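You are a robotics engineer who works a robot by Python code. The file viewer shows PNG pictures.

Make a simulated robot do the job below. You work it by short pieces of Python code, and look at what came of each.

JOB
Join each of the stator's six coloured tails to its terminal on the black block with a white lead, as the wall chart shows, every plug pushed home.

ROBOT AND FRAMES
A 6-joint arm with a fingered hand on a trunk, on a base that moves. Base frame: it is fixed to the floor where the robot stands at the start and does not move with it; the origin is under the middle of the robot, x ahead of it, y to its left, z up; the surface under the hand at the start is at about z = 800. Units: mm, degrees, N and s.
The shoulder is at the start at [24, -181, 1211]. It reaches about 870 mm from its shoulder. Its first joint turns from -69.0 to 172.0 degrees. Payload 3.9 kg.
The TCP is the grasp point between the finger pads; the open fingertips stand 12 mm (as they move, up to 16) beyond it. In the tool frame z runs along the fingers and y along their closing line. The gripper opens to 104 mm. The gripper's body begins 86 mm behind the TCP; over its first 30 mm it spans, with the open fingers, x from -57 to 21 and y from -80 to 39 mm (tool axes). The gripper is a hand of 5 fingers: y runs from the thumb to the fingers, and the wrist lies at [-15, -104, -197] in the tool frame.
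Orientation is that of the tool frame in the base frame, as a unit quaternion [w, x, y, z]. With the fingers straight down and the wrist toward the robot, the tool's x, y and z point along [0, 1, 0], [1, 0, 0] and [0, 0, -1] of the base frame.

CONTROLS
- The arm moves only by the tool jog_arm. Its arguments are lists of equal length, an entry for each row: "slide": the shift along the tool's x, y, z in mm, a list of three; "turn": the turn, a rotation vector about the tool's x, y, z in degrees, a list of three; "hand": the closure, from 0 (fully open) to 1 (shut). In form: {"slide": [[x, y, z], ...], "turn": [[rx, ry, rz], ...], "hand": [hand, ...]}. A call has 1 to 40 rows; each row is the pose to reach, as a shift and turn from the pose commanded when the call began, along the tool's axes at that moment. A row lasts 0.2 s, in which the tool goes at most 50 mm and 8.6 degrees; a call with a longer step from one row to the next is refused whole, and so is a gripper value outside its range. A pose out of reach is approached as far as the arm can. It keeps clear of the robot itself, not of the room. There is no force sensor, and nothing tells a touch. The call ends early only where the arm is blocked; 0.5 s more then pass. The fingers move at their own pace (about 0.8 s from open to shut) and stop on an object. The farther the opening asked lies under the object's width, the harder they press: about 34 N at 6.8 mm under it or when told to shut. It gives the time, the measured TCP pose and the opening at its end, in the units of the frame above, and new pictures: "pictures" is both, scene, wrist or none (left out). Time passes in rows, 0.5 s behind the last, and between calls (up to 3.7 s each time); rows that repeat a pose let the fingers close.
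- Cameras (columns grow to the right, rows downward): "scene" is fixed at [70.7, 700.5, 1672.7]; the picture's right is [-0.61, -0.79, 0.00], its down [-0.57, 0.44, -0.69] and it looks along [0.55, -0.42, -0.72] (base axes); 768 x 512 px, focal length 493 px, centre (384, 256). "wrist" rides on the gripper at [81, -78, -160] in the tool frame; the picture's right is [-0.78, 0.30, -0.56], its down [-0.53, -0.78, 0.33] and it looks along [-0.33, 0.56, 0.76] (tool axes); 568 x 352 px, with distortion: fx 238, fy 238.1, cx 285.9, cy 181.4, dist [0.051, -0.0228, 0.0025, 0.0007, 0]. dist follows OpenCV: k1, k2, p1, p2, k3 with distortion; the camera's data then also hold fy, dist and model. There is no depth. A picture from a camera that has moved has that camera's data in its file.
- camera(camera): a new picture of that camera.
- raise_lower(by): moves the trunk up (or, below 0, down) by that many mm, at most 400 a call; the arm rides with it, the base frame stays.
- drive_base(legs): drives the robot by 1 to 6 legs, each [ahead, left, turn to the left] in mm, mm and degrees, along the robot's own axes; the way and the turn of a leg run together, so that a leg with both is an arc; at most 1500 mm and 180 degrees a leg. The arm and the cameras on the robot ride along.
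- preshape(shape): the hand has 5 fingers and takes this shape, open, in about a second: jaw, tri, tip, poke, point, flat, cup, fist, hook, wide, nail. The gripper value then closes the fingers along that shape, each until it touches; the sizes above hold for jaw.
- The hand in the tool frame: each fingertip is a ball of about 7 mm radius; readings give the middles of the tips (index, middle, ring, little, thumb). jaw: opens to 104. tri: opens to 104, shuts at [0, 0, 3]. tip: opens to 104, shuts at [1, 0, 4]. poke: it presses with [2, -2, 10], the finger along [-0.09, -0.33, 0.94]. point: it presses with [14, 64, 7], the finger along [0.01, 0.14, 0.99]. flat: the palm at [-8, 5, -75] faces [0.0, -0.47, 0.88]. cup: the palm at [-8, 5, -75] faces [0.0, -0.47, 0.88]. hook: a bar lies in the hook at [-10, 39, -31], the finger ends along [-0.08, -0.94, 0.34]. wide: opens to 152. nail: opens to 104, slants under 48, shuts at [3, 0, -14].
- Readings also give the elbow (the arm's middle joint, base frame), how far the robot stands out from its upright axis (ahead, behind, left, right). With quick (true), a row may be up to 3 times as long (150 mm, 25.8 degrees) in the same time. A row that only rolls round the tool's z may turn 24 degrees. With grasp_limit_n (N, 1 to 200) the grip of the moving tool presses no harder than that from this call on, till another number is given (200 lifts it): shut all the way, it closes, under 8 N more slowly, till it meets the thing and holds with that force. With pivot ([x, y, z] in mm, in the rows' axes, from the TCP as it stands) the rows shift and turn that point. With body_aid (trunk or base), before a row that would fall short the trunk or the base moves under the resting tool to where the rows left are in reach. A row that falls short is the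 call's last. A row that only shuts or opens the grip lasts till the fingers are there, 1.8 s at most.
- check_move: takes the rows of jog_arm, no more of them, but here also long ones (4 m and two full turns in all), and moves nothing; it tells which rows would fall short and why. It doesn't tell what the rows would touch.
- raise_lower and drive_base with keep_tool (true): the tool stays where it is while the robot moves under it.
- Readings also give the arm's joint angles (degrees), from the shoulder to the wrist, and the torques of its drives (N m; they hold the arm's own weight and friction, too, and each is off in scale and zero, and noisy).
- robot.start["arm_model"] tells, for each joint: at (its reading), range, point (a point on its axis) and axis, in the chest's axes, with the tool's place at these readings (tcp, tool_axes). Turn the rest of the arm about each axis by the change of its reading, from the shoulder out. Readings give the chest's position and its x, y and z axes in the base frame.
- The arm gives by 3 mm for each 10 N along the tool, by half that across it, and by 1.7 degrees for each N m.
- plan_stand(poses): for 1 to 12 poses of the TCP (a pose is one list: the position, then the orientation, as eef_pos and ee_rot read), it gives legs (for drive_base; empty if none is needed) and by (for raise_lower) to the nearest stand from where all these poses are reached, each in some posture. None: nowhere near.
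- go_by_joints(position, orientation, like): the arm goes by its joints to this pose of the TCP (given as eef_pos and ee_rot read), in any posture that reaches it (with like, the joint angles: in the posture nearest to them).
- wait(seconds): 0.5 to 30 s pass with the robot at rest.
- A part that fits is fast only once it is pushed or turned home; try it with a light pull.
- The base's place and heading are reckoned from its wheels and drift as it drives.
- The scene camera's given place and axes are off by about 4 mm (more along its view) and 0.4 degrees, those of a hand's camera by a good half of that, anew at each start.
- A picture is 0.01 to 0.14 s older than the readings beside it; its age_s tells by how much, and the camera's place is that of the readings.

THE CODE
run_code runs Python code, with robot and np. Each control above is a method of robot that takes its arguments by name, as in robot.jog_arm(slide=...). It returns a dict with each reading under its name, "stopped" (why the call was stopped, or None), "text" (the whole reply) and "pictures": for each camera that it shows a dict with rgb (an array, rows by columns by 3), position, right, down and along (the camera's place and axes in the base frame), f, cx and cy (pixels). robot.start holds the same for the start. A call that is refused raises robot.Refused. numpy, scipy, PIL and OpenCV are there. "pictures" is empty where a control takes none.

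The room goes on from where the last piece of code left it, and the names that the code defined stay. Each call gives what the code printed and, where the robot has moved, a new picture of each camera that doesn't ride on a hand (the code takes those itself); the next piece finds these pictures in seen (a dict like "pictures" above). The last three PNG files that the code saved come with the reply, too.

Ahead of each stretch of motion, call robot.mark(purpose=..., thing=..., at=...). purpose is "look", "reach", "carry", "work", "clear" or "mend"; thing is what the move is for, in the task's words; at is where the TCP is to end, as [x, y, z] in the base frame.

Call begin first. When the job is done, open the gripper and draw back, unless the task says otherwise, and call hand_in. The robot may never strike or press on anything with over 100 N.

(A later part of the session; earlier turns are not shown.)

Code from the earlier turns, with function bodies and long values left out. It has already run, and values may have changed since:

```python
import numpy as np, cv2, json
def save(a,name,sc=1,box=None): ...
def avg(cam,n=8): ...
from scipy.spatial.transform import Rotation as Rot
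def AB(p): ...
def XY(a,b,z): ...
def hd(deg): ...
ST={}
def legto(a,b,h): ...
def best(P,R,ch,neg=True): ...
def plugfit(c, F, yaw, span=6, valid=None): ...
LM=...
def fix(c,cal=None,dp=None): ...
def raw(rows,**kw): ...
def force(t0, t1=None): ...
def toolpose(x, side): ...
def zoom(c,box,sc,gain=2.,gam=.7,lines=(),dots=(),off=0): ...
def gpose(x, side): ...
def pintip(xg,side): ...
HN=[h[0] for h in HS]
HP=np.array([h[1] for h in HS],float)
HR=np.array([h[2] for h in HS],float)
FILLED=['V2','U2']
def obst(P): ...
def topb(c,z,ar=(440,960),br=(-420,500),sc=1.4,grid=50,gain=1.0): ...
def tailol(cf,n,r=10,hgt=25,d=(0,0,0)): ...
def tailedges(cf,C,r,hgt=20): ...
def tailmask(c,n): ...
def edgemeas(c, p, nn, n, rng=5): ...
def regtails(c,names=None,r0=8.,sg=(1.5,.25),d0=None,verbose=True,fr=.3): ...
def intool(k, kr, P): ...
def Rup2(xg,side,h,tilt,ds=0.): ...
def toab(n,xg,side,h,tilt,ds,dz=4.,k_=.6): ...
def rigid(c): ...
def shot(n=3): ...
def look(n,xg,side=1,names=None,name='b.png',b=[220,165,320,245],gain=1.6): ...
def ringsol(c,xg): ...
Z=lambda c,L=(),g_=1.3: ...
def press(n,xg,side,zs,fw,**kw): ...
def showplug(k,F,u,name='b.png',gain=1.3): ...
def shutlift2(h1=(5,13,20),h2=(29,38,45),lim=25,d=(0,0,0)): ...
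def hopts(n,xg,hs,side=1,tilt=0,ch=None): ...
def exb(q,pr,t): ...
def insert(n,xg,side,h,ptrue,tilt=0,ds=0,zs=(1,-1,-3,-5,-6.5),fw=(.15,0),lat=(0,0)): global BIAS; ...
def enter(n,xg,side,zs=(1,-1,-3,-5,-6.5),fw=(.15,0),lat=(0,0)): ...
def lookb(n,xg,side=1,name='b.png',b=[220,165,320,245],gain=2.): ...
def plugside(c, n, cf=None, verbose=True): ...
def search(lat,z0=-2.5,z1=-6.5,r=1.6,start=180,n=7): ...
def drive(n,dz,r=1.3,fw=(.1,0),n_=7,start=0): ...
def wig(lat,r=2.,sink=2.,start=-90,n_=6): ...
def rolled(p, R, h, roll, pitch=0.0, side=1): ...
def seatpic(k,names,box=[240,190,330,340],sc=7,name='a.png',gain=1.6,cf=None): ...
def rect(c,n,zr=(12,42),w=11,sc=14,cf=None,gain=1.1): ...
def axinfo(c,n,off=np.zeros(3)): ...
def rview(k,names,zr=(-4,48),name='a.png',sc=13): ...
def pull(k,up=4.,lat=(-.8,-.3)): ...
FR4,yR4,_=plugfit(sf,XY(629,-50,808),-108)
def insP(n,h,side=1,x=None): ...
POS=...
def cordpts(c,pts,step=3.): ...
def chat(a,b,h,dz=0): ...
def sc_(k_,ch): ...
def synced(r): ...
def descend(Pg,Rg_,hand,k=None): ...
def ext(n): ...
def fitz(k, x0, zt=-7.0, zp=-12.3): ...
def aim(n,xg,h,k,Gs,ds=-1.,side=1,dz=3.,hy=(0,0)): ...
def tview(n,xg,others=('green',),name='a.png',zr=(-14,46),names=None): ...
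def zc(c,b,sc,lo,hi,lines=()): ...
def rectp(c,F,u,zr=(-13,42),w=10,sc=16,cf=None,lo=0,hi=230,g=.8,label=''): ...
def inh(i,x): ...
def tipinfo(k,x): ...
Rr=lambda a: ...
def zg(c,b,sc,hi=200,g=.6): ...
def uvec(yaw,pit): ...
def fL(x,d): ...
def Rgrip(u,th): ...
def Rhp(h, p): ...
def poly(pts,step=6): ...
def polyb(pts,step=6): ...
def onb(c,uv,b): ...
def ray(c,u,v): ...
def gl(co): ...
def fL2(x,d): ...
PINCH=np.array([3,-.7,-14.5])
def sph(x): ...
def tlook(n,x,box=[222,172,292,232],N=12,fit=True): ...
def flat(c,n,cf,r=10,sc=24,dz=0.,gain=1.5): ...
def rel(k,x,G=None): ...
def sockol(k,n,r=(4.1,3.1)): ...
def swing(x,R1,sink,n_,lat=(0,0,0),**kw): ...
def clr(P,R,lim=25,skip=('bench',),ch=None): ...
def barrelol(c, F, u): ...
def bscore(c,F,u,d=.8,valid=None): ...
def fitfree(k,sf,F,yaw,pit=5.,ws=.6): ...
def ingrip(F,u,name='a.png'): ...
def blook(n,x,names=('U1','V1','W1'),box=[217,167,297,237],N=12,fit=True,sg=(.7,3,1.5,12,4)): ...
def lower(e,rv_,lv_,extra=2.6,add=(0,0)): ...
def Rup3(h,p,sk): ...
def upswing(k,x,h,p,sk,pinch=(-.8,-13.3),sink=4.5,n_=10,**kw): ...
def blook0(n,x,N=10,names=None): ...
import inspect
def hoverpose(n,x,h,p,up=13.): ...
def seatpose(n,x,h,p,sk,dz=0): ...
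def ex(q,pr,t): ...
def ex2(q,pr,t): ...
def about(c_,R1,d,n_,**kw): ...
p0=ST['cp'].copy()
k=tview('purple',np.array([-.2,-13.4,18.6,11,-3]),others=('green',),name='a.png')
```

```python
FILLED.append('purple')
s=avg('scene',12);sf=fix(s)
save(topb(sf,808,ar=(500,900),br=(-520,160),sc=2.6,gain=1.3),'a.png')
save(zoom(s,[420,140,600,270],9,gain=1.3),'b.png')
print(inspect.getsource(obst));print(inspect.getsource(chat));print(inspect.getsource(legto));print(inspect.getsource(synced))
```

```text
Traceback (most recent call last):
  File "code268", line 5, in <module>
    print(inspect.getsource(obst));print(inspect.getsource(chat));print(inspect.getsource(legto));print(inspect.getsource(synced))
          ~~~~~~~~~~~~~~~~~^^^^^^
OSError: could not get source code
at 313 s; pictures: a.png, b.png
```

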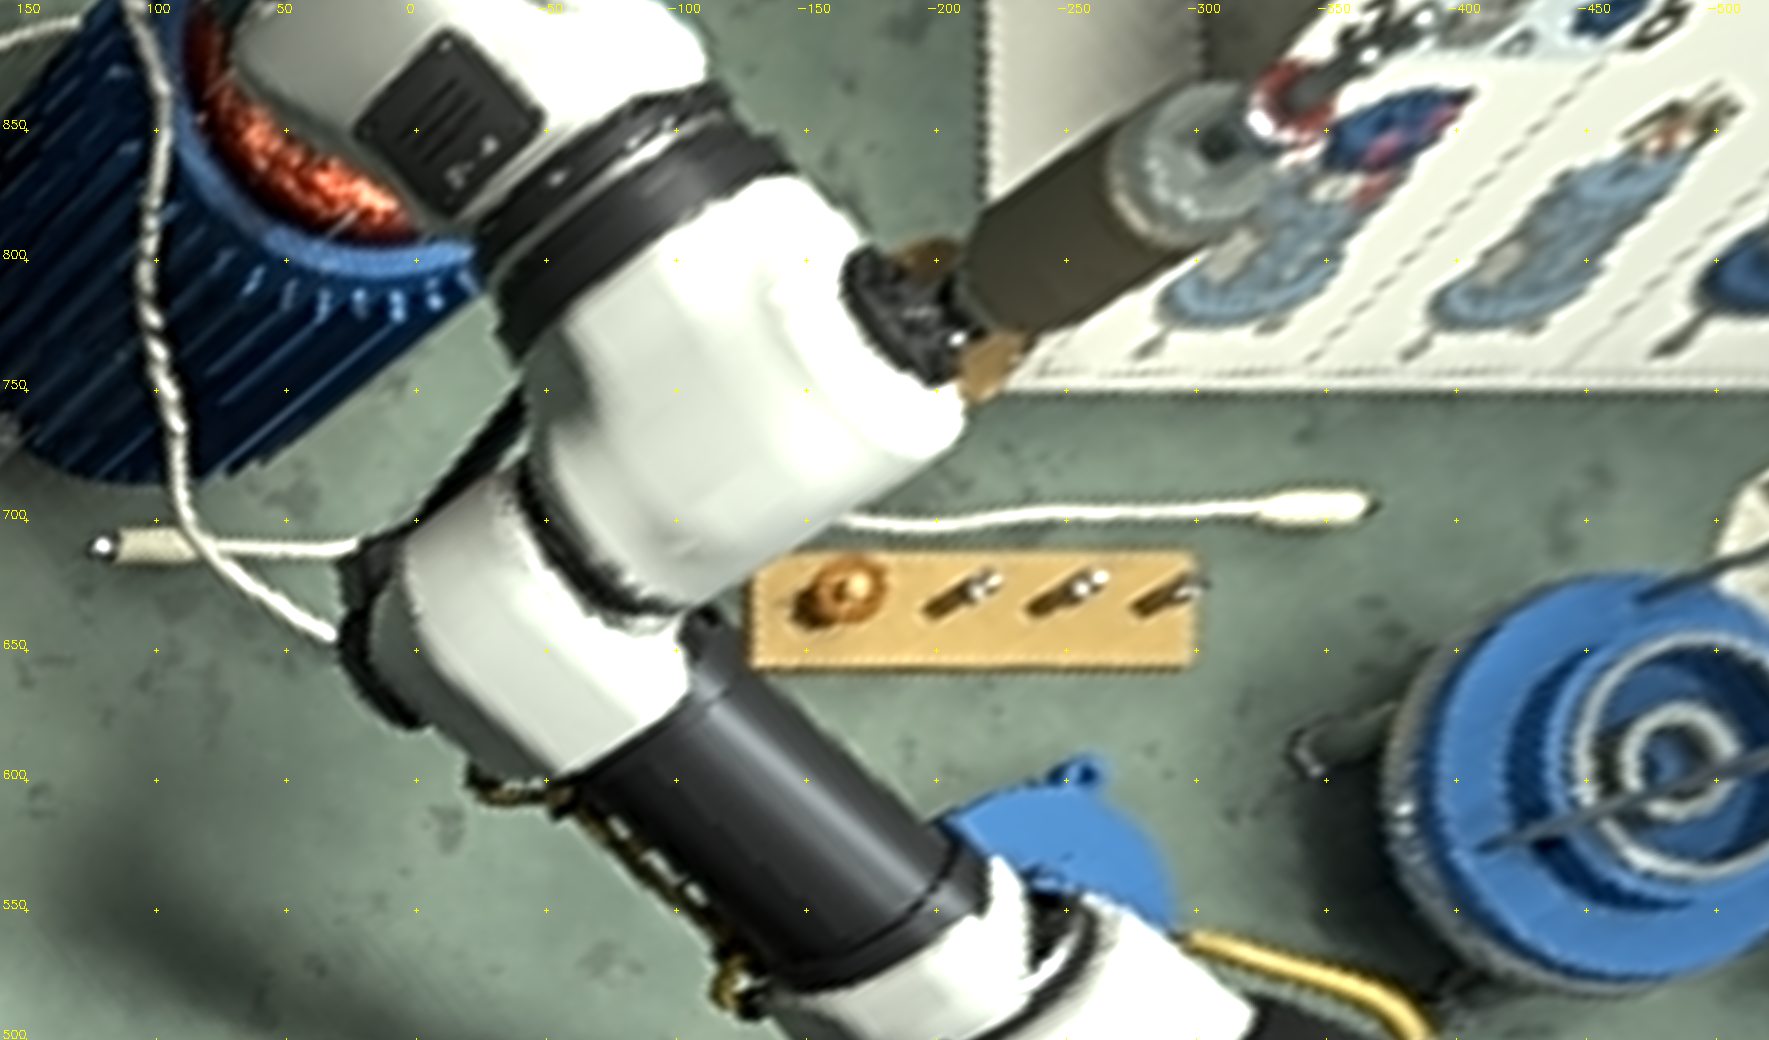

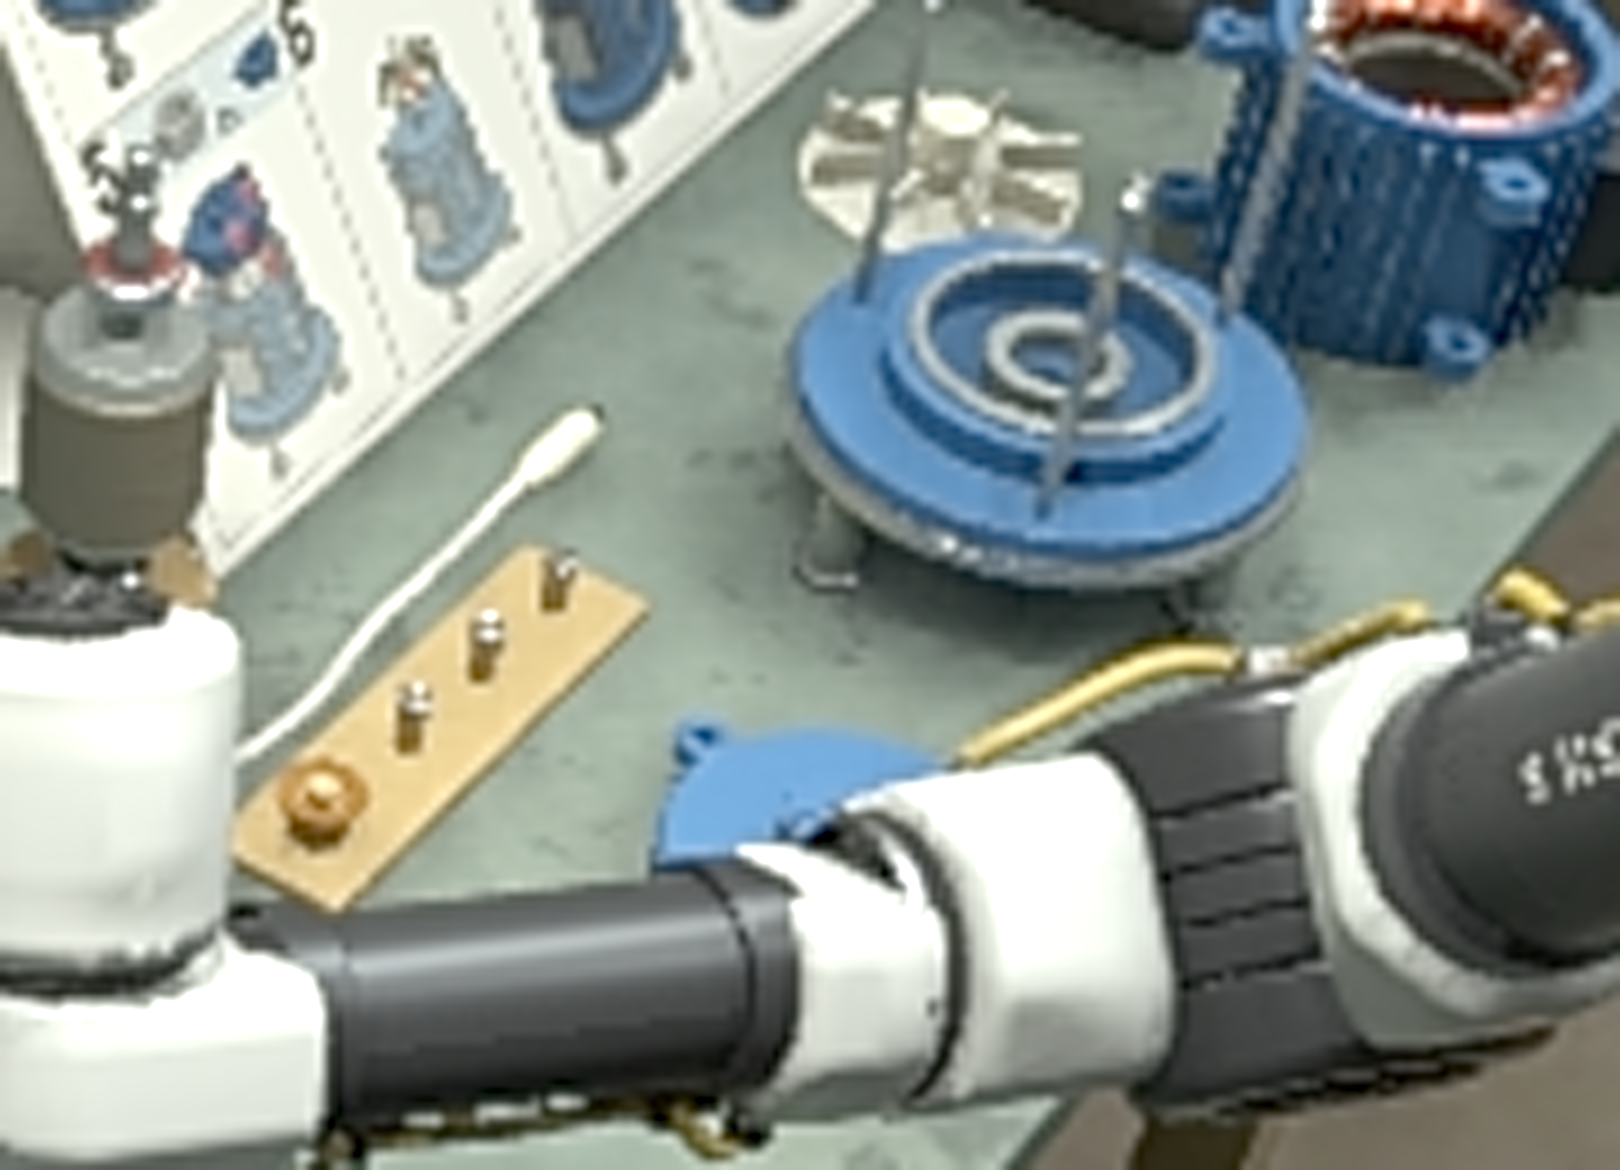

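```python
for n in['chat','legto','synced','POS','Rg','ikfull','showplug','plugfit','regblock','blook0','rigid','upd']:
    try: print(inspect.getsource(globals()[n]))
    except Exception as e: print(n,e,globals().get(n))
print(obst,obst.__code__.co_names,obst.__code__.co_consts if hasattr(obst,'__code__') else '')
print(list(obst(np.array([XY(700,100,900)])).keys()))
```

```text
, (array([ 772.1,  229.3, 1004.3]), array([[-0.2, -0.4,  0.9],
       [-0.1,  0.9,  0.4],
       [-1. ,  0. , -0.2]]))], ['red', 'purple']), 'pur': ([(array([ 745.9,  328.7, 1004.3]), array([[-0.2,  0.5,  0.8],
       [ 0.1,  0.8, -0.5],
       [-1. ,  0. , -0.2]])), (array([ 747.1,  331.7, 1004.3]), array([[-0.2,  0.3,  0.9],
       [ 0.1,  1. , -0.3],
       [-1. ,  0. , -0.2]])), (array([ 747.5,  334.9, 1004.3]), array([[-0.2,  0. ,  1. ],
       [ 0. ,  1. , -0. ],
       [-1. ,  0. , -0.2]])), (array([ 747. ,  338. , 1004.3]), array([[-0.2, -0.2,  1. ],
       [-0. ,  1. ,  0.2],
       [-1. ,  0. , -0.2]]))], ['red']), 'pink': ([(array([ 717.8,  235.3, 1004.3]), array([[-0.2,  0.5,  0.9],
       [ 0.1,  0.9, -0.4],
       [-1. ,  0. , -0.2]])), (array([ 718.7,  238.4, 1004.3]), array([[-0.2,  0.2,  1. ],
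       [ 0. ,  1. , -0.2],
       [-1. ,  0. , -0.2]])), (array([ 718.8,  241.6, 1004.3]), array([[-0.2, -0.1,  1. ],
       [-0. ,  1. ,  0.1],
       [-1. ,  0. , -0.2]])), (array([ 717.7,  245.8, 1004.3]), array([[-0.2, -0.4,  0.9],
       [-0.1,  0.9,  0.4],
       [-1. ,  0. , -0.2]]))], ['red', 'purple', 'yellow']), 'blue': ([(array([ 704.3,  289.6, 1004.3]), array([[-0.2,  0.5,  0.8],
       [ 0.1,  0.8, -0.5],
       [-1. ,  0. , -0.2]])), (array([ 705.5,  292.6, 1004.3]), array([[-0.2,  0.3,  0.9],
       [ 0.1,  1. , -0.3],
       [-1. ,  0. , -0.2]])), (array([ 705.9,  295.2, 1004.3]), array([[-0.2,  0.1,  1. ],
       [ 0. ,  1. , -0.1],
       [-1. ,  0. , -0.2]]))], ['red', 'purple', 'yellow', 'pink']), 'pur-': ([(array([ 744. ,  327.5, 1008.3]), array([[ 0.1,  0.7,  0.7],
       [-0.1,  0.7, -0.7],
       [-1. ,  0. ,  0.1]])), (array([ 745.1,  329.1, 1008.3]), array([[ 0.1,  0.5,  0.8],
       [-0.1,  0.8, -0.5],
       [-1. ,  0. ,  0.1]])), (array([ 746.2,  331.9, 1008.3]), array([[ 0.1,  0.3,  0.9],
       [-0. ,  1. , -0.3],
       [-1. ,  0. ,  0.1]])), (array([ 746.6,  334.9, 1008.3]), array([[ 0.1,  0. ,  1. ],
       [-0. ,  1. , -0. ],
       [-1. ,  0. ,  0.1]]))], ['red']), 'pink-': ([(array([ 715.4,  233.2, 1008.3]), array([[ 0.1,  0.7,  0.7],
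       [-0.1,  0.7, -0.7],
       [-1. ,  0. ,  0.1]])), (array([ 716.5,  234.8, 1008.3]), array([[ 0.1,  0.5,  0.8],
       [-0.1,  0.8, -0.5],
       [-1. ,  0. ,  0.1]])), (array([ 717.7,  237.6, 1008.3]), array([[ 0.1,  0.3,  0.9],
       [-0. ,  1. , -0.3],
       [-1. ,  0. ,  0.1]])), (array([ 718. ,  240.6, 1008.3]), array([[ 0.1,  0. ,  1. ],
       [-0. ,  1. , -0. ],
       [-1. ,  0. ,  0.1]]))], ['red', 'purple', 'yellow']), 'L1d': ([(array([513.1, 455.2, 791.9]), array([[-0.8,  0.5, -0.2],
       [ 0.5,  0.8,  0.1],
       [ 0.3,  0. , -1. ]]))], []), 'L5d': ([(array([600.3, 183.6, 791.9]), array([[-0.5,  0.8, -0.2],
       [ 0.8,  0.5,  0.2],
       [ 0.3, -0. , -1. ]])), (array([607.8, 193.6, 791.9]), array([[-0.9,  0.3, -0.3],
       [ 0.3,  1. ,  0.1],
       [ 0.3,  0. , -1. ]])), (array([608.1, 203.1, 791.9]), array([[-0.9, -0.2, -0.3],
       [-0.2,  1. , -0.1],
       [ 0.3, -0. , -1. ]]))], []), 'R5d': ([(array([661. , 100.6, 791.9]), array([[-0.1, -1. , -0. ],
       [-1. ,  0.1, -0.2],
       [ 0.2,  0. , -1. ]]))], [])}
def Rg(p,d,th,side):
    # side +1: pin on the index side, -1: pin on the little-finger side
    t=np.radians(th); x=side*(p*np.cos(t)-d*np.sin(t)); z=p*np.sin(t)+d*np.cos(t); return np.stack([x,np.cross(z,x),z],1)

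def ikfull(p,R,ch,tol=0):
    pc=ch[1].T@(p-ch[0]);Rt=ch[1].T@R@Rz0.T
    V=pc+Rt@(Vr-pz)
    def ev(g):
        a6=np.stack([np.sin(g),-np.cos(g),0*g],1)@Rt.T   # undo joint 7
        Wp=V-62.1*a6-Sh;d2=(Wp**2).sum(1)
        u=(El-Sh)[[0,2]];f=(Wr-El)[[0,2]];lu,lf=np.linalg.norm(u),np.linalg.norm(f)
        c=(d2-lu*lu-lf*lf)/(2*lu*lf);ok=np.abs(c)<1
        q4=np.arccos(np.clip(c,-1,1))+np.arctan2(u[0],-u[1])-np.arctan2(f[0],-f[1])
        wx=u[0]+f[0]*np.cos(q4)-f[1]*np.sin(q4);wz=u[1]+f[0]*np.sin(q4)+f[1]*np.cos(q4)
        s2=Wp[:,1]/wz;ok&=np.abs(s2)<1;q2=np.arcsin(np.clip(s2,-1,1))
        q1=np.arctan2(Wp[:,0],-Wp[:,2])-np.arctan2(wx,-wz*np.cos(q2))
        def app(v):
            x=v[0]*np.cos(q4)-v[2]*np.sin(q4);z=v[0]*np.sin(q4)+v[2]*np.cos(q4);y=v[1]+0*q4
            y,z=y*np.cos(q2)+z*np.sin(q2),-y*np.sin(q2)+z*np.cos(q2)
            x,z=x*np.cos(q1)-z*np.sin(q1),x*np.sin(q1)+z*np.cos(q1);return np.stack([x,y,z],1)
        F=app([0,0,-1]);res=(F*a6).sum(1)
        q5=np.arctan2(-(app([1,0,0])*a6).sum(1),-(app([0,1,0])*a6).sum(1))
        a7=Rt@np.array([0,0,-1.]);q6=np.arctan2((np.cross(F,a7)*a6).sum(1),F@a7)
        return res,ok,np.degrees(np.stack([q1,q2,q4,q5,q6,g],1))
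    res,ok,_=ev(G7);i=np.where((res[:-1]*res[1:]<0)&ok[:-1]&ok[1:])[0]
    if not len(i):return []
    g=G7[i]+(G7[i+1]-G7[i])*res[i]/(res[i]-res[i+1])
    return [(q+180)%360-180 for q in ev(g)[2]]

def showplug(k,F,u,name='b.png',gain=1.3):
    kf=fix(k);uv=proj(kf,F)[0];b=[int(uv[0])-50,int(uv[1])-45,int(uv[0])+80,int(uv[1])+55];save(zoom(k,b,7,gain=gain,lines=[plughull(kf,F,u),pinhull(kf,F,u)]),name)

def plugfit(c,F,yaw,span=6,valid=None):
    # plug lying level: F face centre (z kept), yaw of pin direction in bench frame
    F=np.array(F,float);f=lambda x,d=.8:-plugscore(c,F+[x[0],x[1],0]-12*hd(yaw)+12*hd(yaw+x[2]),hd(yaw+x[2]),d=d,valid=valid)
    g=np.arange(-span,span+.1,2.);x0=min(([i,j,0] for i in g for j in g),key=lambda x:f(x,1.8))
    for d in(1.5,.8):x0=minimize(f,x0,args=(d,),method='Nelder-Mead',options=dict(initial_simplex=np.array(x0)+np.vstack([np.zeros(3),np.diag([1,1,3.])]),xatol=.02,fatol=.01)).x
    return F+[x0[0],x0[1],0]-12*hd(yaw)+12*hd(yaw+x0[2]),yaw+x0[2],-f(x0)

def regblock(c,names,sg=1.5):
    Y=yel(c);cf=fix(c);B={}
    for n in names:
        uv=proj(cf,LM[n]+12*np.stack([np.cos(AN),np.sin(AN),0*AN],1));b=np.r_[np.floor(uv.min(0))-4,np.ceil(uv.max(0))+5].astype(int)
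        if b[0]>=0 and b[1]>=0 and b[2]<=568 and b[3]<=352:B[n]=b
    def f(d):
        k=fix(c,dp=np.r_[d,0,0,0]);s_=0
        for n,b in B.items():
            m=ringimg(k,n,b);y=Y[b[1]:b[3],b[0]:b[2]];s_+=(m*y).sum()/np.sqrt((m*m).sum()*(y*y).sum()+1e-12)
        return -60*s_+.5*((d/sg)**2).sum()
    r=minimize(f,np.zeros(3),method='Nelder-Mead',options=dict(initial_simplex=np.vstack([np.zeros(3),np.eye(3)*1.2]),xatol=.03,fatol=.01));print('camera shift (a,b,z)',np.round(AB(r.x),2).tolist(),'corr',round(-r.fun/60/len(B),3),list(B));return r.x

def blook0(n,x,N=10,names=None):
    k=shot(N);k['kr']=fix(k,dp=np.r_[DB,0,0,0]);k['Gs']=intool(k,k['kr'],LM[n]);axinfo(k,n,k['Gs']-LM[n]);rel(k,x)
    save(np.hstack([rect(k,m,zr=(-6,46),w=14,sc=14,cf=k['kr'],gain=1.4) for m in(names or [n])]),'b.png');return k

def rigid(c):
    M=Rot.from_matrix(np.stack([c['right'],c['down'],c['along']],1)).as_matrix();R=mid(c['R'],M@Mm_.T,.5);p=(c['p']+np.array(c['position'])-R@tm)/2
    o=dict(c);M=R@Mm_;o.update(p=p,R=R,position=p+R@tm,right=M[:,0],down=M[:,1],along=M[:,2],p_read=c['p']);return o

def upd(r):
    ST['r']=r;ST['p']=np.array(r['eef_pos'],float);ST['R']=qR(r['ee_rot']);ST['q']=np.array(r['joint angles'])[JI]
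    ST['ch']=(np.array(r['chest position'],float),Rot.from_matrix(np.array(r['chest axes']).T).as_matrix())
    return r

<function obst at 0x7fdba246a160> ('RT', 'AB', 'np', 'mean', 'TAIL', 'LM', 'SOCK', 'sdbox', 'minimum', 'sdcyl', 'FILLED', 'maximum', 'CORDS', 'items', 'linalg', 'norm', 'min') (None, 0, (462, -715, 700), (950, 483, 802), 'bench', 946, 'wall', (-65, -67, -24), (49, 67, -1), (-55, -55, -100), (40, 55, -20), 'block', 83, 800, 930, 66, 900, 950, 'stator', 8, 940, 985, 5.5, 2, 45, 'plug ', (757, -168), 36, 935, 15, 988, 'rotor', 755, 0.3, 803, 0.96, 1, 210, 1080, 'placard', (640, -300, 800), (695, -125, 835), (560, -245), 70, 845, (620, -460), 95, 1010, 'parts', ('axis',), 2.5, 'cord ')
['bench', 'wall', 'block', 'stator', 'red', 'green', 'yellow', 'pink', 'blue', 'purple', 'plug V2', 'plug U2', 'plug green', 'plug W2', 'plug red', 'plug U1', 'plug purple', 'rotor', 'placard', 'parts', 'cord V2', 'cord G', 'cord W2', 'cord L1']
at 313 s; pictures: none, as the robot has not moved
```

```python
print(list(POS.keys()));print(ST['r']['text'])
save(topb(sf,808,ar=(680,960),br=(230,520),sc=5,gain=1.4),'a.png')
save(zoom(s,[215,150,420,360],6,gain=1.4),'b.png')
```

```text
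['L1l', 'R1A', 'R3A', 'R4A', 'Rf', 'L6', 'U1', 'V1', 'W1', 'V1-', 'U1-', 'red', 'yel', 'pur', 'pink', 'blue', 'pur-', 'pink-', 'L1d', 'L5d', 'R5d']
time: 313.0
eef_pos: [746.6, 335.2, 1003.4]
ee_rot: [0.637, 0.012, 0.771, 0.021]
finger_gap: 4.5
shape: nail
fingertips: [[4.1, 8.0, -12.9], [-8.1, -2.5, -57.9], [-25.6, -4.8, -66.5], [-36.1, -5.3, -71.5], [4.1, -12.1, -14.7]]
joint angles: [-3.5, 36.7, 0.0, 109.3, -26.8, -36.6, -18.4]
joint torques: [8.54, 11.31, 0.52, 8.46, -1.64, 1.8, 0.04]
elbow: [411.5, -36.7, 967.1]
joints allow a turn about the tool's z of: [10.0, -140.0]
trunk travel left (down, up): [-341.0, 116.0]
robot x, y, heading: [78.8, 139.9, 59.4]
stands out: [539.0, 297.0, 293.0, 490.0]
chest position: [69.2, 120.9, 1238.1]
chest axes: [[0.5093, 0.8598, -0.037], [-0.8603, 0.5098, 0.0041], [0.0224, 0.0298, 0.9993]]
at 313 s; pictures: a.png, b.png
```

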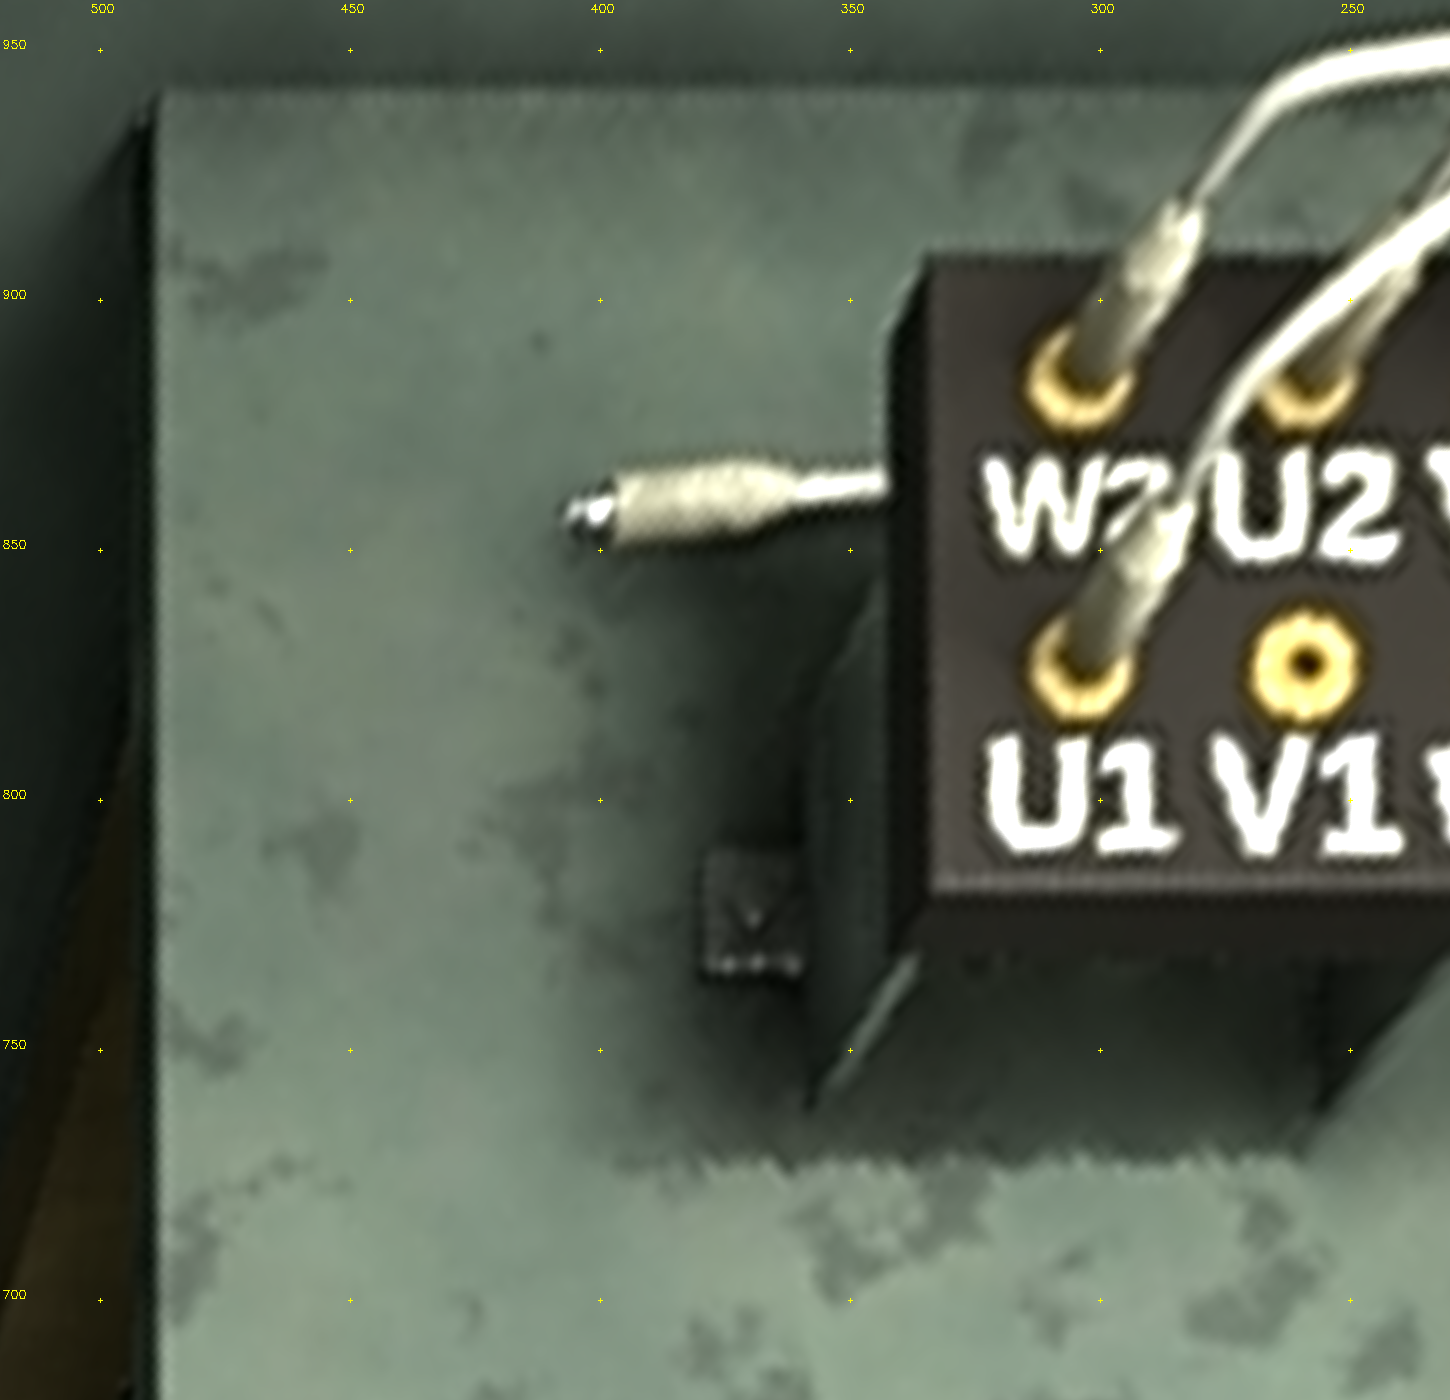

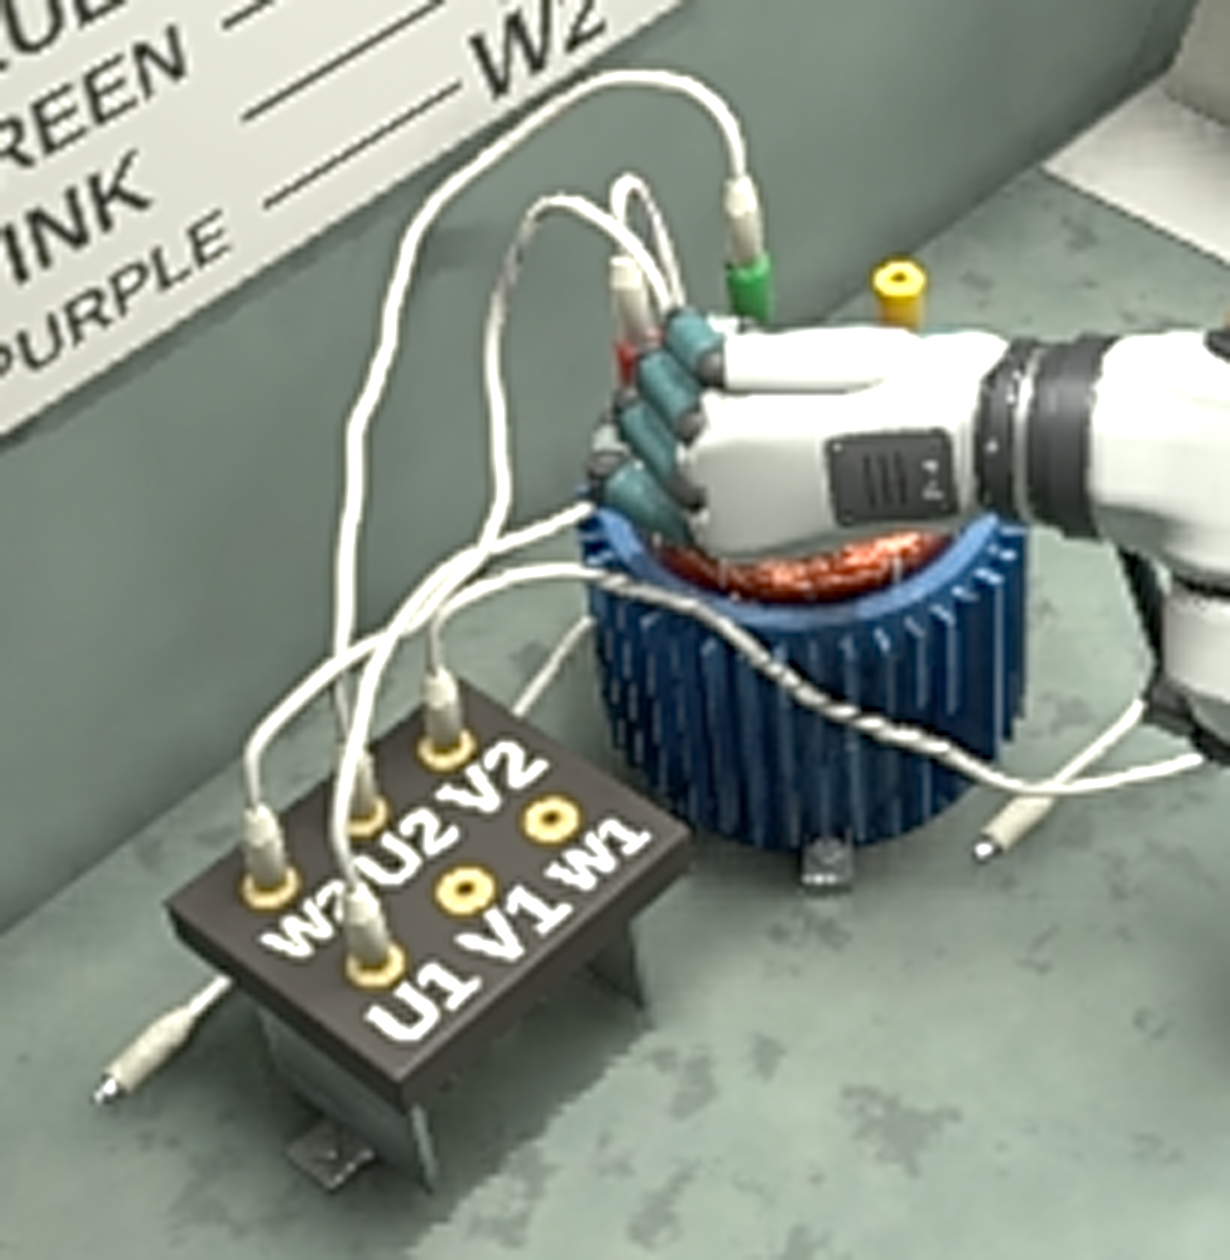

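```python
F6,y6,sc=plugfit(sf,XY(857.5,396.5,808),97);print(AB(F6),y6,sc)
def pk(F,yaw,th,grip=17.,roll=0.,z=807.5):
    u=hd(yaw);R=Rgrip(u,th);R=Rot.from_rotvec(u*np.radians(roll)).as_matrix()@R;G=F-grip*u;G=np.array([G[0],G[1],z]);return G-R@PINCH,R
chB=chat(210,180,40)
for th in(-15,-20,-25,-30,-35):
    for grip in(17,):
        for roll in(0,10,-10):
            P,R=pk(F6,y6,th,grip,roll);print(th,grip,roll,clr(P,R,lim=25,skip=(),ch=chB))
```

```text
[858.7 394.5 808. ] 96.21300835076154 74.86886
-15 17 0 (18, {'bench': (-3, 'itip'), 'block': (-18, 'flange'), 'plug W2': (-2, 'flange'), 'plug U1': (6, 'flange2'), 'cord W2': (8, 'flange'), 'cord L1': (10, 'wrist')})
-15 17 10 (16, {'bench': (-8, 'iDIP'), 'block': (-12, 'flange'), 'plug W2': (4, 'flange'), 'cord W2': (11, 'flange'), 'cord L1': (21, 'wrist')})
-15 17 -10 (13, {'bench': (-9, 'tIP'), 'block': (-25, 'flange'), 'plug W2': (-6, 'palm'), 'plug U1': (-1, 'flange2'), 'cord W2': (15, 'flange'), 'cord L1': (2, 'flange2')})
-20 17 0 (17, {'bench': (-3, 'itip'), 'block': (-11, 'flange'), 'plug W2': (7, 'flange'), 'plug U1': (17, 'flange2'), 'cord W2': (17, 'flange'), 'cord L1': (21, 'flange2')})
-20 17 10 (9, {'bench': (-8, 'iDIP'), 'block': (-6, 'flange'), 'plug W2': (12, 'flange'), 'cord W2': (19, 'flange')})
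-20 17 -10 (14, {'bench': (-9, 'tIP'), 'block': (-16, 'flange'), 'plug W2': (1, 'palm'), 'plug U1': (11, 'flange2'), 'cord W2': (21, 'palm'), 'cord L1': (15, 'flange2')})
-25 17 0 (13, {'bench': (-3, 'itip'), 'block': (-5, 'palm'), 'plug W2': (16, 'flange')})
-25 17 10 (0, {'bench': (-8, 'iDIP'), 'block': (0, 'flange'), 'plug W2': (20, 'flange')})
-25 17 -10 (14, {'bench': (-9, 'tIP'), 'block': (-10, 'palm'), 'plug W2': (9, 'palm'), 'plug U1': (23, 'flange')})
-30 17 0 (4, {'bench': (-3, 'itip'), 'block': (1, 'palm'), 'plug W2': (24, 'flange')})
-30 17 10 (-99, None)
-30 17 -10 (11, {'bench': (-9, 'tIP'), 'block': (-3, 'palm'), 'plug W2': (18, 'palm')})
-35 17 0 (-99, None)
-35 17 10 (-99, None)
-35 17 -10 (1, {'bench': (-9, 'tIP'), 'block': (4, 'ctip')})
at 313 s; pictures: none, as the robot has not moved
```

```python
def pk(F,yaw,th,grip=17.,dy=0.,roll=0.,z=807.5):
    u=hd(yaw+dy);R=Rgrip(u,th);R=Rot.from_rotvec(u*np.radians(roll)).as_matrix()@R;G=F-grip*hd(yaw);G=np.array([G[0],G[1],z]);return G-R@PINCH,R
for th in(-15,-20,-25,-30,-35):
    for dy in(0,-12,-24):
        P,R=pk(F6,y6,th,15.,dy);o=obst(HP@R.T+P);print(th,dy,{n:(round((d-HR).min()),HN[(d-HR).argmin()]) for n,d in o.items() if (d-HR).min()<25},[best(P,R,chat(a,b,h,dz))[0] for a,b,h,dz in((200,180,40,0),(230,180,45,0),(260,180,45,0),(230,180,55,0),(230,180,45,-50),(230,180,30,0))])
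```

```text
-15 0 {'bench': (-3, 'itip'), 'block': (-17, 'flange'), 'plug W2': (0, 'flange'), 'plug U1': (8, 'flange2'), 'cord W2': (10, 'flange'), 'cord L1': (12, 'wrist')} [18, 18, 12, 29, 19, 6]
-15 -12 {'bench': (-3, 'itip'), 'block': (-9, 'flange'), 'plug W2': (9, 'flange'), 'plug U1': (24, 'flange2'), 'cord W2': (18, 'flange')} [10, 20, 13, 29, 20, 1]
-15 -24 {'bench': (-3, 'itip'), 'block': (-8, 'palm'), 'plug W2': (11, 'palm'), 'cord W2': (25, 'palm')} [-99, 20, 16, 26, 19, -99]
-20 0 {'bench': (-3, 'itip'), 'block': (-10, 'flange'), 'plug W2': (9, 'flange'), 'plug U1': (19, 'flange2'), 'cord W2': (18, 'flange'), 'cord L1': (23, 'flange2')} [15, 18, 12, 28, 18, 7]
-20 -12 {'bench': (-3, 'itip'), 'block': (-6, 'palm'), 'plug W2': (16, 'palm')} [-1, 19, 14, 29, 19, -99]
-20 -24 {'bench': (-3, 'itip'), 'block': (-4, 'palm'), 'plug W2': (19, 'palm')} [-99, 11, 17, 25, 19, -99]
-25 0 {'bench': (-3, 'itip'), 'block': (-4, 'palm'), 'plug W2': (18, 'flange')} [7, 18, 12, 28, 18, -2]
-25 -12 {'bench': (-3, 'itip'), 'block': (-1, 'palm'), 'plug W2': (24, 'palm')} [-99, 16, 15, 28, 18, -99]
-25 -24 {'bench': (-3, 'itip'), 'block': (2, 'palm')} [-99, -2, 14, 21, 13, -99]
-30 0 {'bench': (-3, 'itip'), 'block': (3, 'palm')} [-99, 18, 12, 27, 18, -99]
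-30 -12 {'bench': (-3, 'itip'), 'block': (6, 'palm')} [-99, 6, 16, 25, 18, -99]
-30 -24 {'bench': (-3, 'itip'), 'block': (7, 'ctip')} [-99, -99, 2, 11, 2, -99]
-35 0 {'bench': (-3, 'itip'), 'block': (10, 'tIP')} [-99, 15, 13, 27, 17, -99]
-35 -12 {'bench': (-3, 'itip'), 'block': (10, 'ctip')} [-99, -99, 10, 18, 11, -99]
-35 -24 {'bench': (-3, 'itip'), 'block': (9, 'ctip')} [-99, -99, -99, -3, -99, -99]
at 313 s; pictures: none, as the robot has not moved
```

```python
xs=np.array([-.3,-13.5,18,0,-3.])
def hv(n,h,p=30,zr=None):
    R=Rhp(h,p);return LM[n]+[0,0,14]-R@pintip(np.array([-.5,-14.3,18,2,-5.]),1),R
def se(n,h,p=6):
    R=Rup3(h,p,-3);x=xs.copy();x[3]=p;F,u=toolpose(gpose(x,1),1);return LM[n]-R@F,R
TASK={'L6':[[pk(F6,y6,-35,16.,0)]],
 'V1':[[hv('V1',h),se('V1',h,8)] for h in(22,30)],
 'W1':[[hv('W1',h),se('W1',h,8)] for h in(22,30)],
 'yel':[[hv('yellow',h),se('yellow',h)] for h in(-45,-30)],
 'pink':[[hv('pink',h),se('pink',h)] for h in(-40,-20,0)],
 'blue':[[hv('blue',h),se('blue',h)] for h in(-45,-30)],
 'R4':[[pk(FR4,yR4,th,17.)] for th in(2,10)],
 'mid':[[pk(XY(570,250,808),y_,3,17.)] for y_ in(150,180,210)]}
def sco(a,b,h,dz=0):
    ch=chat(a,b,h,dz);return {n:max(min(best(P,R,ch)[0] for P,R in alt) for alt in alts) for n,alts in TASK.items()}
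for st in[(105,115,46,0),(230,180,55,0),(200,180,55,0),(180,180,60,0),(160,180,65,0),(200,180,70,0),(180,150,60,0),(180,180,60,50),(180,180,60,-50)]:print(st,sco(*st))
```

```text
(105, 115, 46, 0) {'L6': -99, 'V1': 15, 'W1': 10, 'yel': 30, 'pink': 21, 'blue': 23, 'R4': 14, 'mid': 34}
(230, 180, 55, 0) {'L6': 27, 'V1': -99, 'W1': -99, 'yel': -99, 'pink': -99, 'blue': -99, 'R4': -99, 'mid': 14}
(200, 180, 55, 0) {'L6': 22, 'V1': -99, 'W1': -99, 'yel': -99, 'pink': -99, 'blue': -99, 'R4': -99, 'mid': 18}
(180, 180, 60, 0) {'L6': 23, 'V1': -99, 'W1': -99, 'yel': -99, 'pink': -99, 'blue': -99, 'R4': -99, 'mid': 19}
(160, 180, 65, 0) {'L6': 23, 'V1': -99, 'W1': -99, 'yel': -99, 'pink': -99, 'blue': -99, 'R4': -99, 'mid': -99}
(200, 180, 70, 0) {'L6': 27, 'V1': -99, 'W1': -99, 'yel': -99, 'pink': -99, 'blue': -99, 'R4': -99, 'mid': -99}
(180, 150, 60, 0) {'L6': 11, 'V1': -99, 'W1': -99, 'yel': -99, 'pink': -99, 'blue': -99, 'R4': -99, 'mid': 21}
(180, 180, 60, 50) {'L6': 6, 'V1': -99, 'W1': -99, 'yel': -99, 'pink': -99, 'blue': -99, 'R4': -99, 'mid': 27}
(180, 180, 60, -50) {'L6': 30, 'V1': -99, 'W1': -99, 'yel': -99, 'pink': -99, 'blue': -99, 'R4': -99, 'mid': -99}
at 313 s; pictures: none, as the robot has not moved
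```

```python
G0=pk(F6,y6,-35,16.,0)
for a in(130,160,190,220):
    for b in(140,165):
        out=[]
        for h in(50,60,70,80):
            ch=chat(a,b,h,0);s0,q0=best(*G0,ch);out.append((h,s0,best(G0[0]+XY(0,15,80),G0[1],ch)[0]))
        print(a,b,out)
ch=chat(200,165,62);print(best(*G0,ch),clr(*G0,lim=40,skip=(),ch=ch))
```

```text
130 140 [(50, -99, -99), (60, -99, -99), (70, -1, 17), (80, 20, 25)]
130 165 [(50, -99, -99), (60, -99, 7), (70, 13, 26), (80, 29, 23)]
160 140 [(50, -99, -99), (60, -99, 11), (70, 17, 27), (80, 30, 19)]
160 165 [(50, -99, 0), (60, 8, 22), (70, 26, 24), (80, 28, 17)]
190 140 [(50, -99, 2), (60, 11, 23), (70, 28, 21), (80, 24, 14)]
190 165 [(50, 0, 15), (60, 21, 27), (70, 29, 19), (80, 23, 12)]
220 140 [(50, 2, 16), (60, 22, 24), (70, 27, 17), (80, 20, 9)]
220 165 [(50, 15, 21), (60, 30, 23), (70, 25, 15), (80, 18, 7)]
(27, array([ 36.3,  12.9,  47.9, -39. , -81.1,  42.4])) (27, {'bench': (-3, 'itip'), 'wall': (32, 'iPIP'), 'block': (9, 'tIP'), 'plug W2': (34, 'flange')})
at 313 s; pictures: none, as the robot has not moved
```

```python
def Rhpr(h,p,r=0):
    R=Rhp(h,p);return R@Rot.from_rotvec([0,0,np.radians(r)]).as_matrix()
for st in[(135,150,80),(175,160,68)]:
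    ch=chat(*st);print(st,best(*G0,ch))
    for pos in[(820,440,1000),(800,450,1230),(720,440,1230),(640,430,1200),(600,380,1100),(580,300,950)]:
        print(' ',pos)
        for p in(20,45,70):
            print('     p',p,[(h,best(XY(*pos),Rhp(h,p),ch)[0]) for h in(-60,-30,0,30,60,90)])
```

```text
(135, 150, 80) (26, array([ 27.1,  35.9,  46.5, -17.4, -80.1,  47.4]))
  (820, 440, 1000)
     p 20 [(-60, 23), (-30, 36), (0, -99), (30, -99), (60, -99), (90, -99)]
     p 45 [(-60, 16), (-30, 32), (0, -99), (30, -99), (60, -99), (90, 8)]
     p 70 [(-60, 18), (-30, -99), (0, -99), (30, -99), (60, 26), (90, -99)]
  (800, 450, 1230)
     p 20 [(-60, 15), (-30, 17), (0, -99), (30, -99), (60, -99), (90, -99)]
     p 45 [(-60, 5), (-30, 4), (0, -99), (30, -99), (60, -99), (90, -13)]
     p 70 [(-60, -3), (-30, 1), (0, -99), (30, 14), (60, -12), (90, -99)]
  (720, 440, 1230)
     p 20 [(-60, 7), (-30, 10), (0, -99), (30, -99), (60, -99), (90, -99)]
     p 45 [(-60, -4), (-30, -7), (0, -99), (30, -99), (60, -99), (90, -99)]
     p 70 [(-60, -16), (-30, -7), (0, -99), (30, -99), (60, 10), (90, -24)]
  (640, 430, 1200)
     p 20 [(-60, 4), (-30, 12), (0, -2), (30, -99), (60, -99), (90, -99)]
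     p 45 [(-60, -9), (-30, -11), (0, -99), (30, -99), (60, -99), (90, -99)]
     p 70 [(-60, -24), (-30, -15), (0, -99), (30, -99), (60, -99), (90, -99)]
  (600, 380, 1100)
     p 20 [(-60, 3), (-30, 11), (0, -9), (30, -99), (60, -99), (90, -99)]
     p 45 [(-60, -11), (-30, -9), (0, -99), (30, -99), (60, -99), (90, -99)]
     p 70 [(-60, -29), (-30, -99), (0, -99), (30, -99), (60, -99), (90, -99)]
  (580, 300, 950)
     p 20 [(-60, 6), (-30, -2), (0, 4), (30, -99), (60, -99), (90, -99)]
     p 45 [(-60, -2), (-30, -1), (0, -99), (30, -99), (60, -99), (90, -99)]
     p 70 [(-60, -99), (-30, -99), (0, -99), (30, -99), (60, -99), (90, -99)]
(175, 160, 68) (27, array([ 34.7,  20.7,  47.1, -32.3, -80.8,  43.7]))
  (820, 440, 1000)
     p 20 [(-60, 27), (-30, 34), (0, 33), (30, -99), (60, -99), (90, -99)]
     p 45 [(-60, 20), (-30, 29), (0, 30), (30, -99), (60, -99), (90, 8)]
     p 70 [(-60, 14), (-30, 24), (0, 39), (30, 40), (60, 14), (90, -8)]
  (800, 450, 1230)
     p 20 [(-60, 18), (-30, 25), (0, 22), (30, -99), (60, -99), (90, -99)]
     p 45 [(-60, 7), (-30, 6), (0, 7), (30, 31), (60, 25), (90, -9)]
     p 70 [(-60, -2), (-30, -4), (0, 0), (30, 0), (60, -12), (90, -99)]
  (720, 440, 1230)
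     p 20 [(-60, 14), (-30, 20), (0, 12), (30, -99), (60, -99), (90, -99)]
     p 45 [(-60, 1), (-30, 0), (0, -7), (30, -99), (60, -99), (90, -99)]
     p 70 [(-60, -12), (-30, -16), (0, -9), (30, 3), (60, -5), (90, -24)]
  (640, 430, 1200)
     p 20 [(-60, 11), (-30, -5), (0, 1), (30, -99), (60, -99), (90, -99)]
     p 45 [(-60, 0), (-30, 2), (0, -12), (30, -99), (60, -99), (90, -99)]
     p 70 [(-60, -15), (-30, -22), (0, -18), (30, 15), (60, 10), (90, -99)]
  (600, 380, 1100)
     p 20 [(-60, -8), (-30, -39), (0, -42), (30, -99), (60, -99), (90, -99)]
     p 45 [(-60, 0), (-30, -11), (0, -5), (30, -99), (60, -99), (90, -99)]
     p 70 [(-60, -11), (-30, -19), (0, -99), (30, -99), (60, -99), (90, -99)]
  (580, 300, 950)
     p 20 [(-60, -24), (-30, -45), (0, -34), (30, -99), (60, -99), (90, -99)]
     p 45 [(-60, -23), (-30, -39), (0, -10), (30, -99), (60, -99), (90, -99)]
     p 70 [(-60, -5), (-30, -7), (0, -99), (30, -99), (60, -99), (90, -99)]
at 313 s; pictures: none, as the robot has not moved
```

```python
ut=np.array([np.cos(np.radians(35)),0,-np.sin(np.radians(35))])
def hang(R):
    t=-R@ut;el=np.degrees(np.arcsin(t[2]));hz=t*[1,1,0];hz/=np.linalg.norm(hz)+1e-9
    off=np.interp(el,[-90,-45,0,45,90],[0,45,80,95,95]);drop=np.interp(el,[-90,-45,0,45,90],[470,455,425,380,340])
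    return hz*off+[0,0,-drop],el
def hpose(tip,R):return tip-hang(R)[0]-R@PINCH
for st in[(105,115,46,0),(105,115,46,100),(175,160,68,100),(135,150,80,100),(215,165,55,100)]:
    ch=chat(*st);print(st)
    for tip in[(860,420,830),(760,440,830),(640,410,802)]:
        L=[]
        for h in range(-90,121,30):
            for p in(10,30,50,70):
                for r in(-40,0,40):
                    R=Rhpr(h,p,r);P=hpose(XY(*tip),R);s0,q0=best(P,R,ch)
                    if s0>8:L.append((s0,h,p,r))
        print('  ',tip,len(L),sorted(L)[::-1][:12])
```

```text
(105, 115, 46, 0)
   (860, 420, 830) 28 [(47, 60, 30, 40), (39, 60, 10, 40), (38, 30, 10, 0), (37, 60, 10, 0), (33, 30, 50, 40), (33, 30, 30, 40), (28, 30, 30, 0), (28, 30, 10, 40), (25, 60, 50, 40), (24, 30, 10, -40), (23, 30, 70, 40), (23, 0, 70, 40)]
   (760, 440, 830) 19 [(40, 60, 10, 0), (35, 60, 30, 40), (32, 60, 10, 40), (24, 90, 30, 40), (22, 60, 50, 40), (22, 30, 10, 0), (21, 60, 30, 0), (20, 30, 50, 40), (17, 60, 10, -40), (17, 30, 30, 40), (17, 30, 30, 0), (13, 0, 70, 40)]
   (640, 410, 802) 5 [(21, 60, 10, -40), (19, 90, 50, 40), (18, 60, 30, 0), (16, 60, 50, 40), (10, 60, 10, 0)]
(105, 115, 46, 100)
   (860, 420, 830) 33 [(51, 60, 30, 40), (40, 30, 10, 0), (39, 30, 30, 0), (35, 30, 10, -40), (34, 30, 50, 40), (33, 60, 50, 40), (33, 60, 10, 0), (33, 30, 30, 40), (28, 30, 70, 40), (26, 0, 50, 0), (24, 60, 30, 0), (23, 0, 70, 40)]
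   (760, 440, 830) 24 [(41, 60, 10, 0), (35, 60, 30, 40), (31, 60, 50, 40), (30, 60, 30, 0), (29, 30, 30, 0), (28, 60, 10, 40), (27, 90, 30, 40), (25, 30, 10, -40), (24, 60, 10, -40), (23, 30, 10, 0), (20, 30, 50, 40), (17, 30, 70, 40)]
   (640, 410, 802) 9 [(26, 90, 50, 40), (20, 60, 10, -40), (17, 60, 30, 0), (14, 90, 30, 0), (14, 60, 50, 40), (14, 60, 10, 0), (12, 60, 10, 40), (11, 60, 50, 0), (9, 60, 30, 40)]
(175, 160, 68, 100)
   (860, 420, 830) 24 [(36, 0, 10, 40), (36, -30, 10, 40), (34, -30, 30, 40), (30, -30, 10, 0), (29, 0, 30, 40), (27, -60, 10, 0), (26, 0, 50, 40), (26, -30, 50, 40), (25, -30, 30, 0), (22, 0, 70, 0), (21, -60, 30, 0), (19, 0, 50, 0)]
   (760, 440, 830) 15 [(22, 0, 50, 40), (22, -30, 50, 40), (19, -30, 30, 40), (19, -30, 10, 40), (19, -60, 10, 0), (17, 30, 10, 40), (15, -60, 30, 40), (14, -60, 30, 0), (13, -30, 30, 0), (12, -60, 10, 40), (11, 0, 30, 40), (11, 0, 10, 40)]
   (640, 410, 802) 1 [(10, -60, 30, 40)]
(135, 150, 80, 100)
   (860, 420, 830) 15 [(44, -30, 10, 40), (38, 0, 10, 40), (33, -30, 30, 40), (31, -30, 10, 0), (25, -60, 10, 0), (21, -30, 50, 40), (21, -60, 50, 40), (19, -60, 30, 0), (18, -30, 30, 0), (13, -60, 70, 40), (12, -30, 50, 0), (12, -90, 70, 0)]
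   (760, 440, 830) 12 [(39, -30, 10, 40), (30, -30, 10, 0), (29, 0, 10, 40), (28, -30, 30, 40), (19, 0, 30, 40), (17, -60, 10, 40), (17, -60, 10, 0), (15, 0, 50, 40), (15, -60, 30, 40), (14, -30, 50, 40), (13, -30, 30, 0), (10, -60, 30, 0)]
   (640, 410, 802) 5 [(17, -30, 30, 40), (17, -30, 10, 40), (12, -30, 50, 40), (11, -60, 10, 40), (10, -60, 10, 0)]
(215, 165, 55, 100)
   (860, 420, 830) 27 [(26, 60, 50, 40), (25, 60, 50, 0), (22, 30, 50, 0), (22, 30, 30, -40), (21, 60, 70, 40), (20, 0, 50, 40), (20, 0, 30, 0), (19, 60, 30, -40), (18, -30, 70, 40), (17, 30, 50, 40), (16, 0, 10, -40), (16, -30, 50, 0)]
   (760, 440, 830) 4 [(23, 60, 30, -40), (22, 60, 50, 0), (19, 60, 70, 40), (10, 90, 70, 40)]
   (640, 410, 802) 3 [(11, 90, 70, 40), (10, 60, 10, 40), (9, 60, 70, 0)]
at 313 s; pictures: none, as the robot has not moved
```

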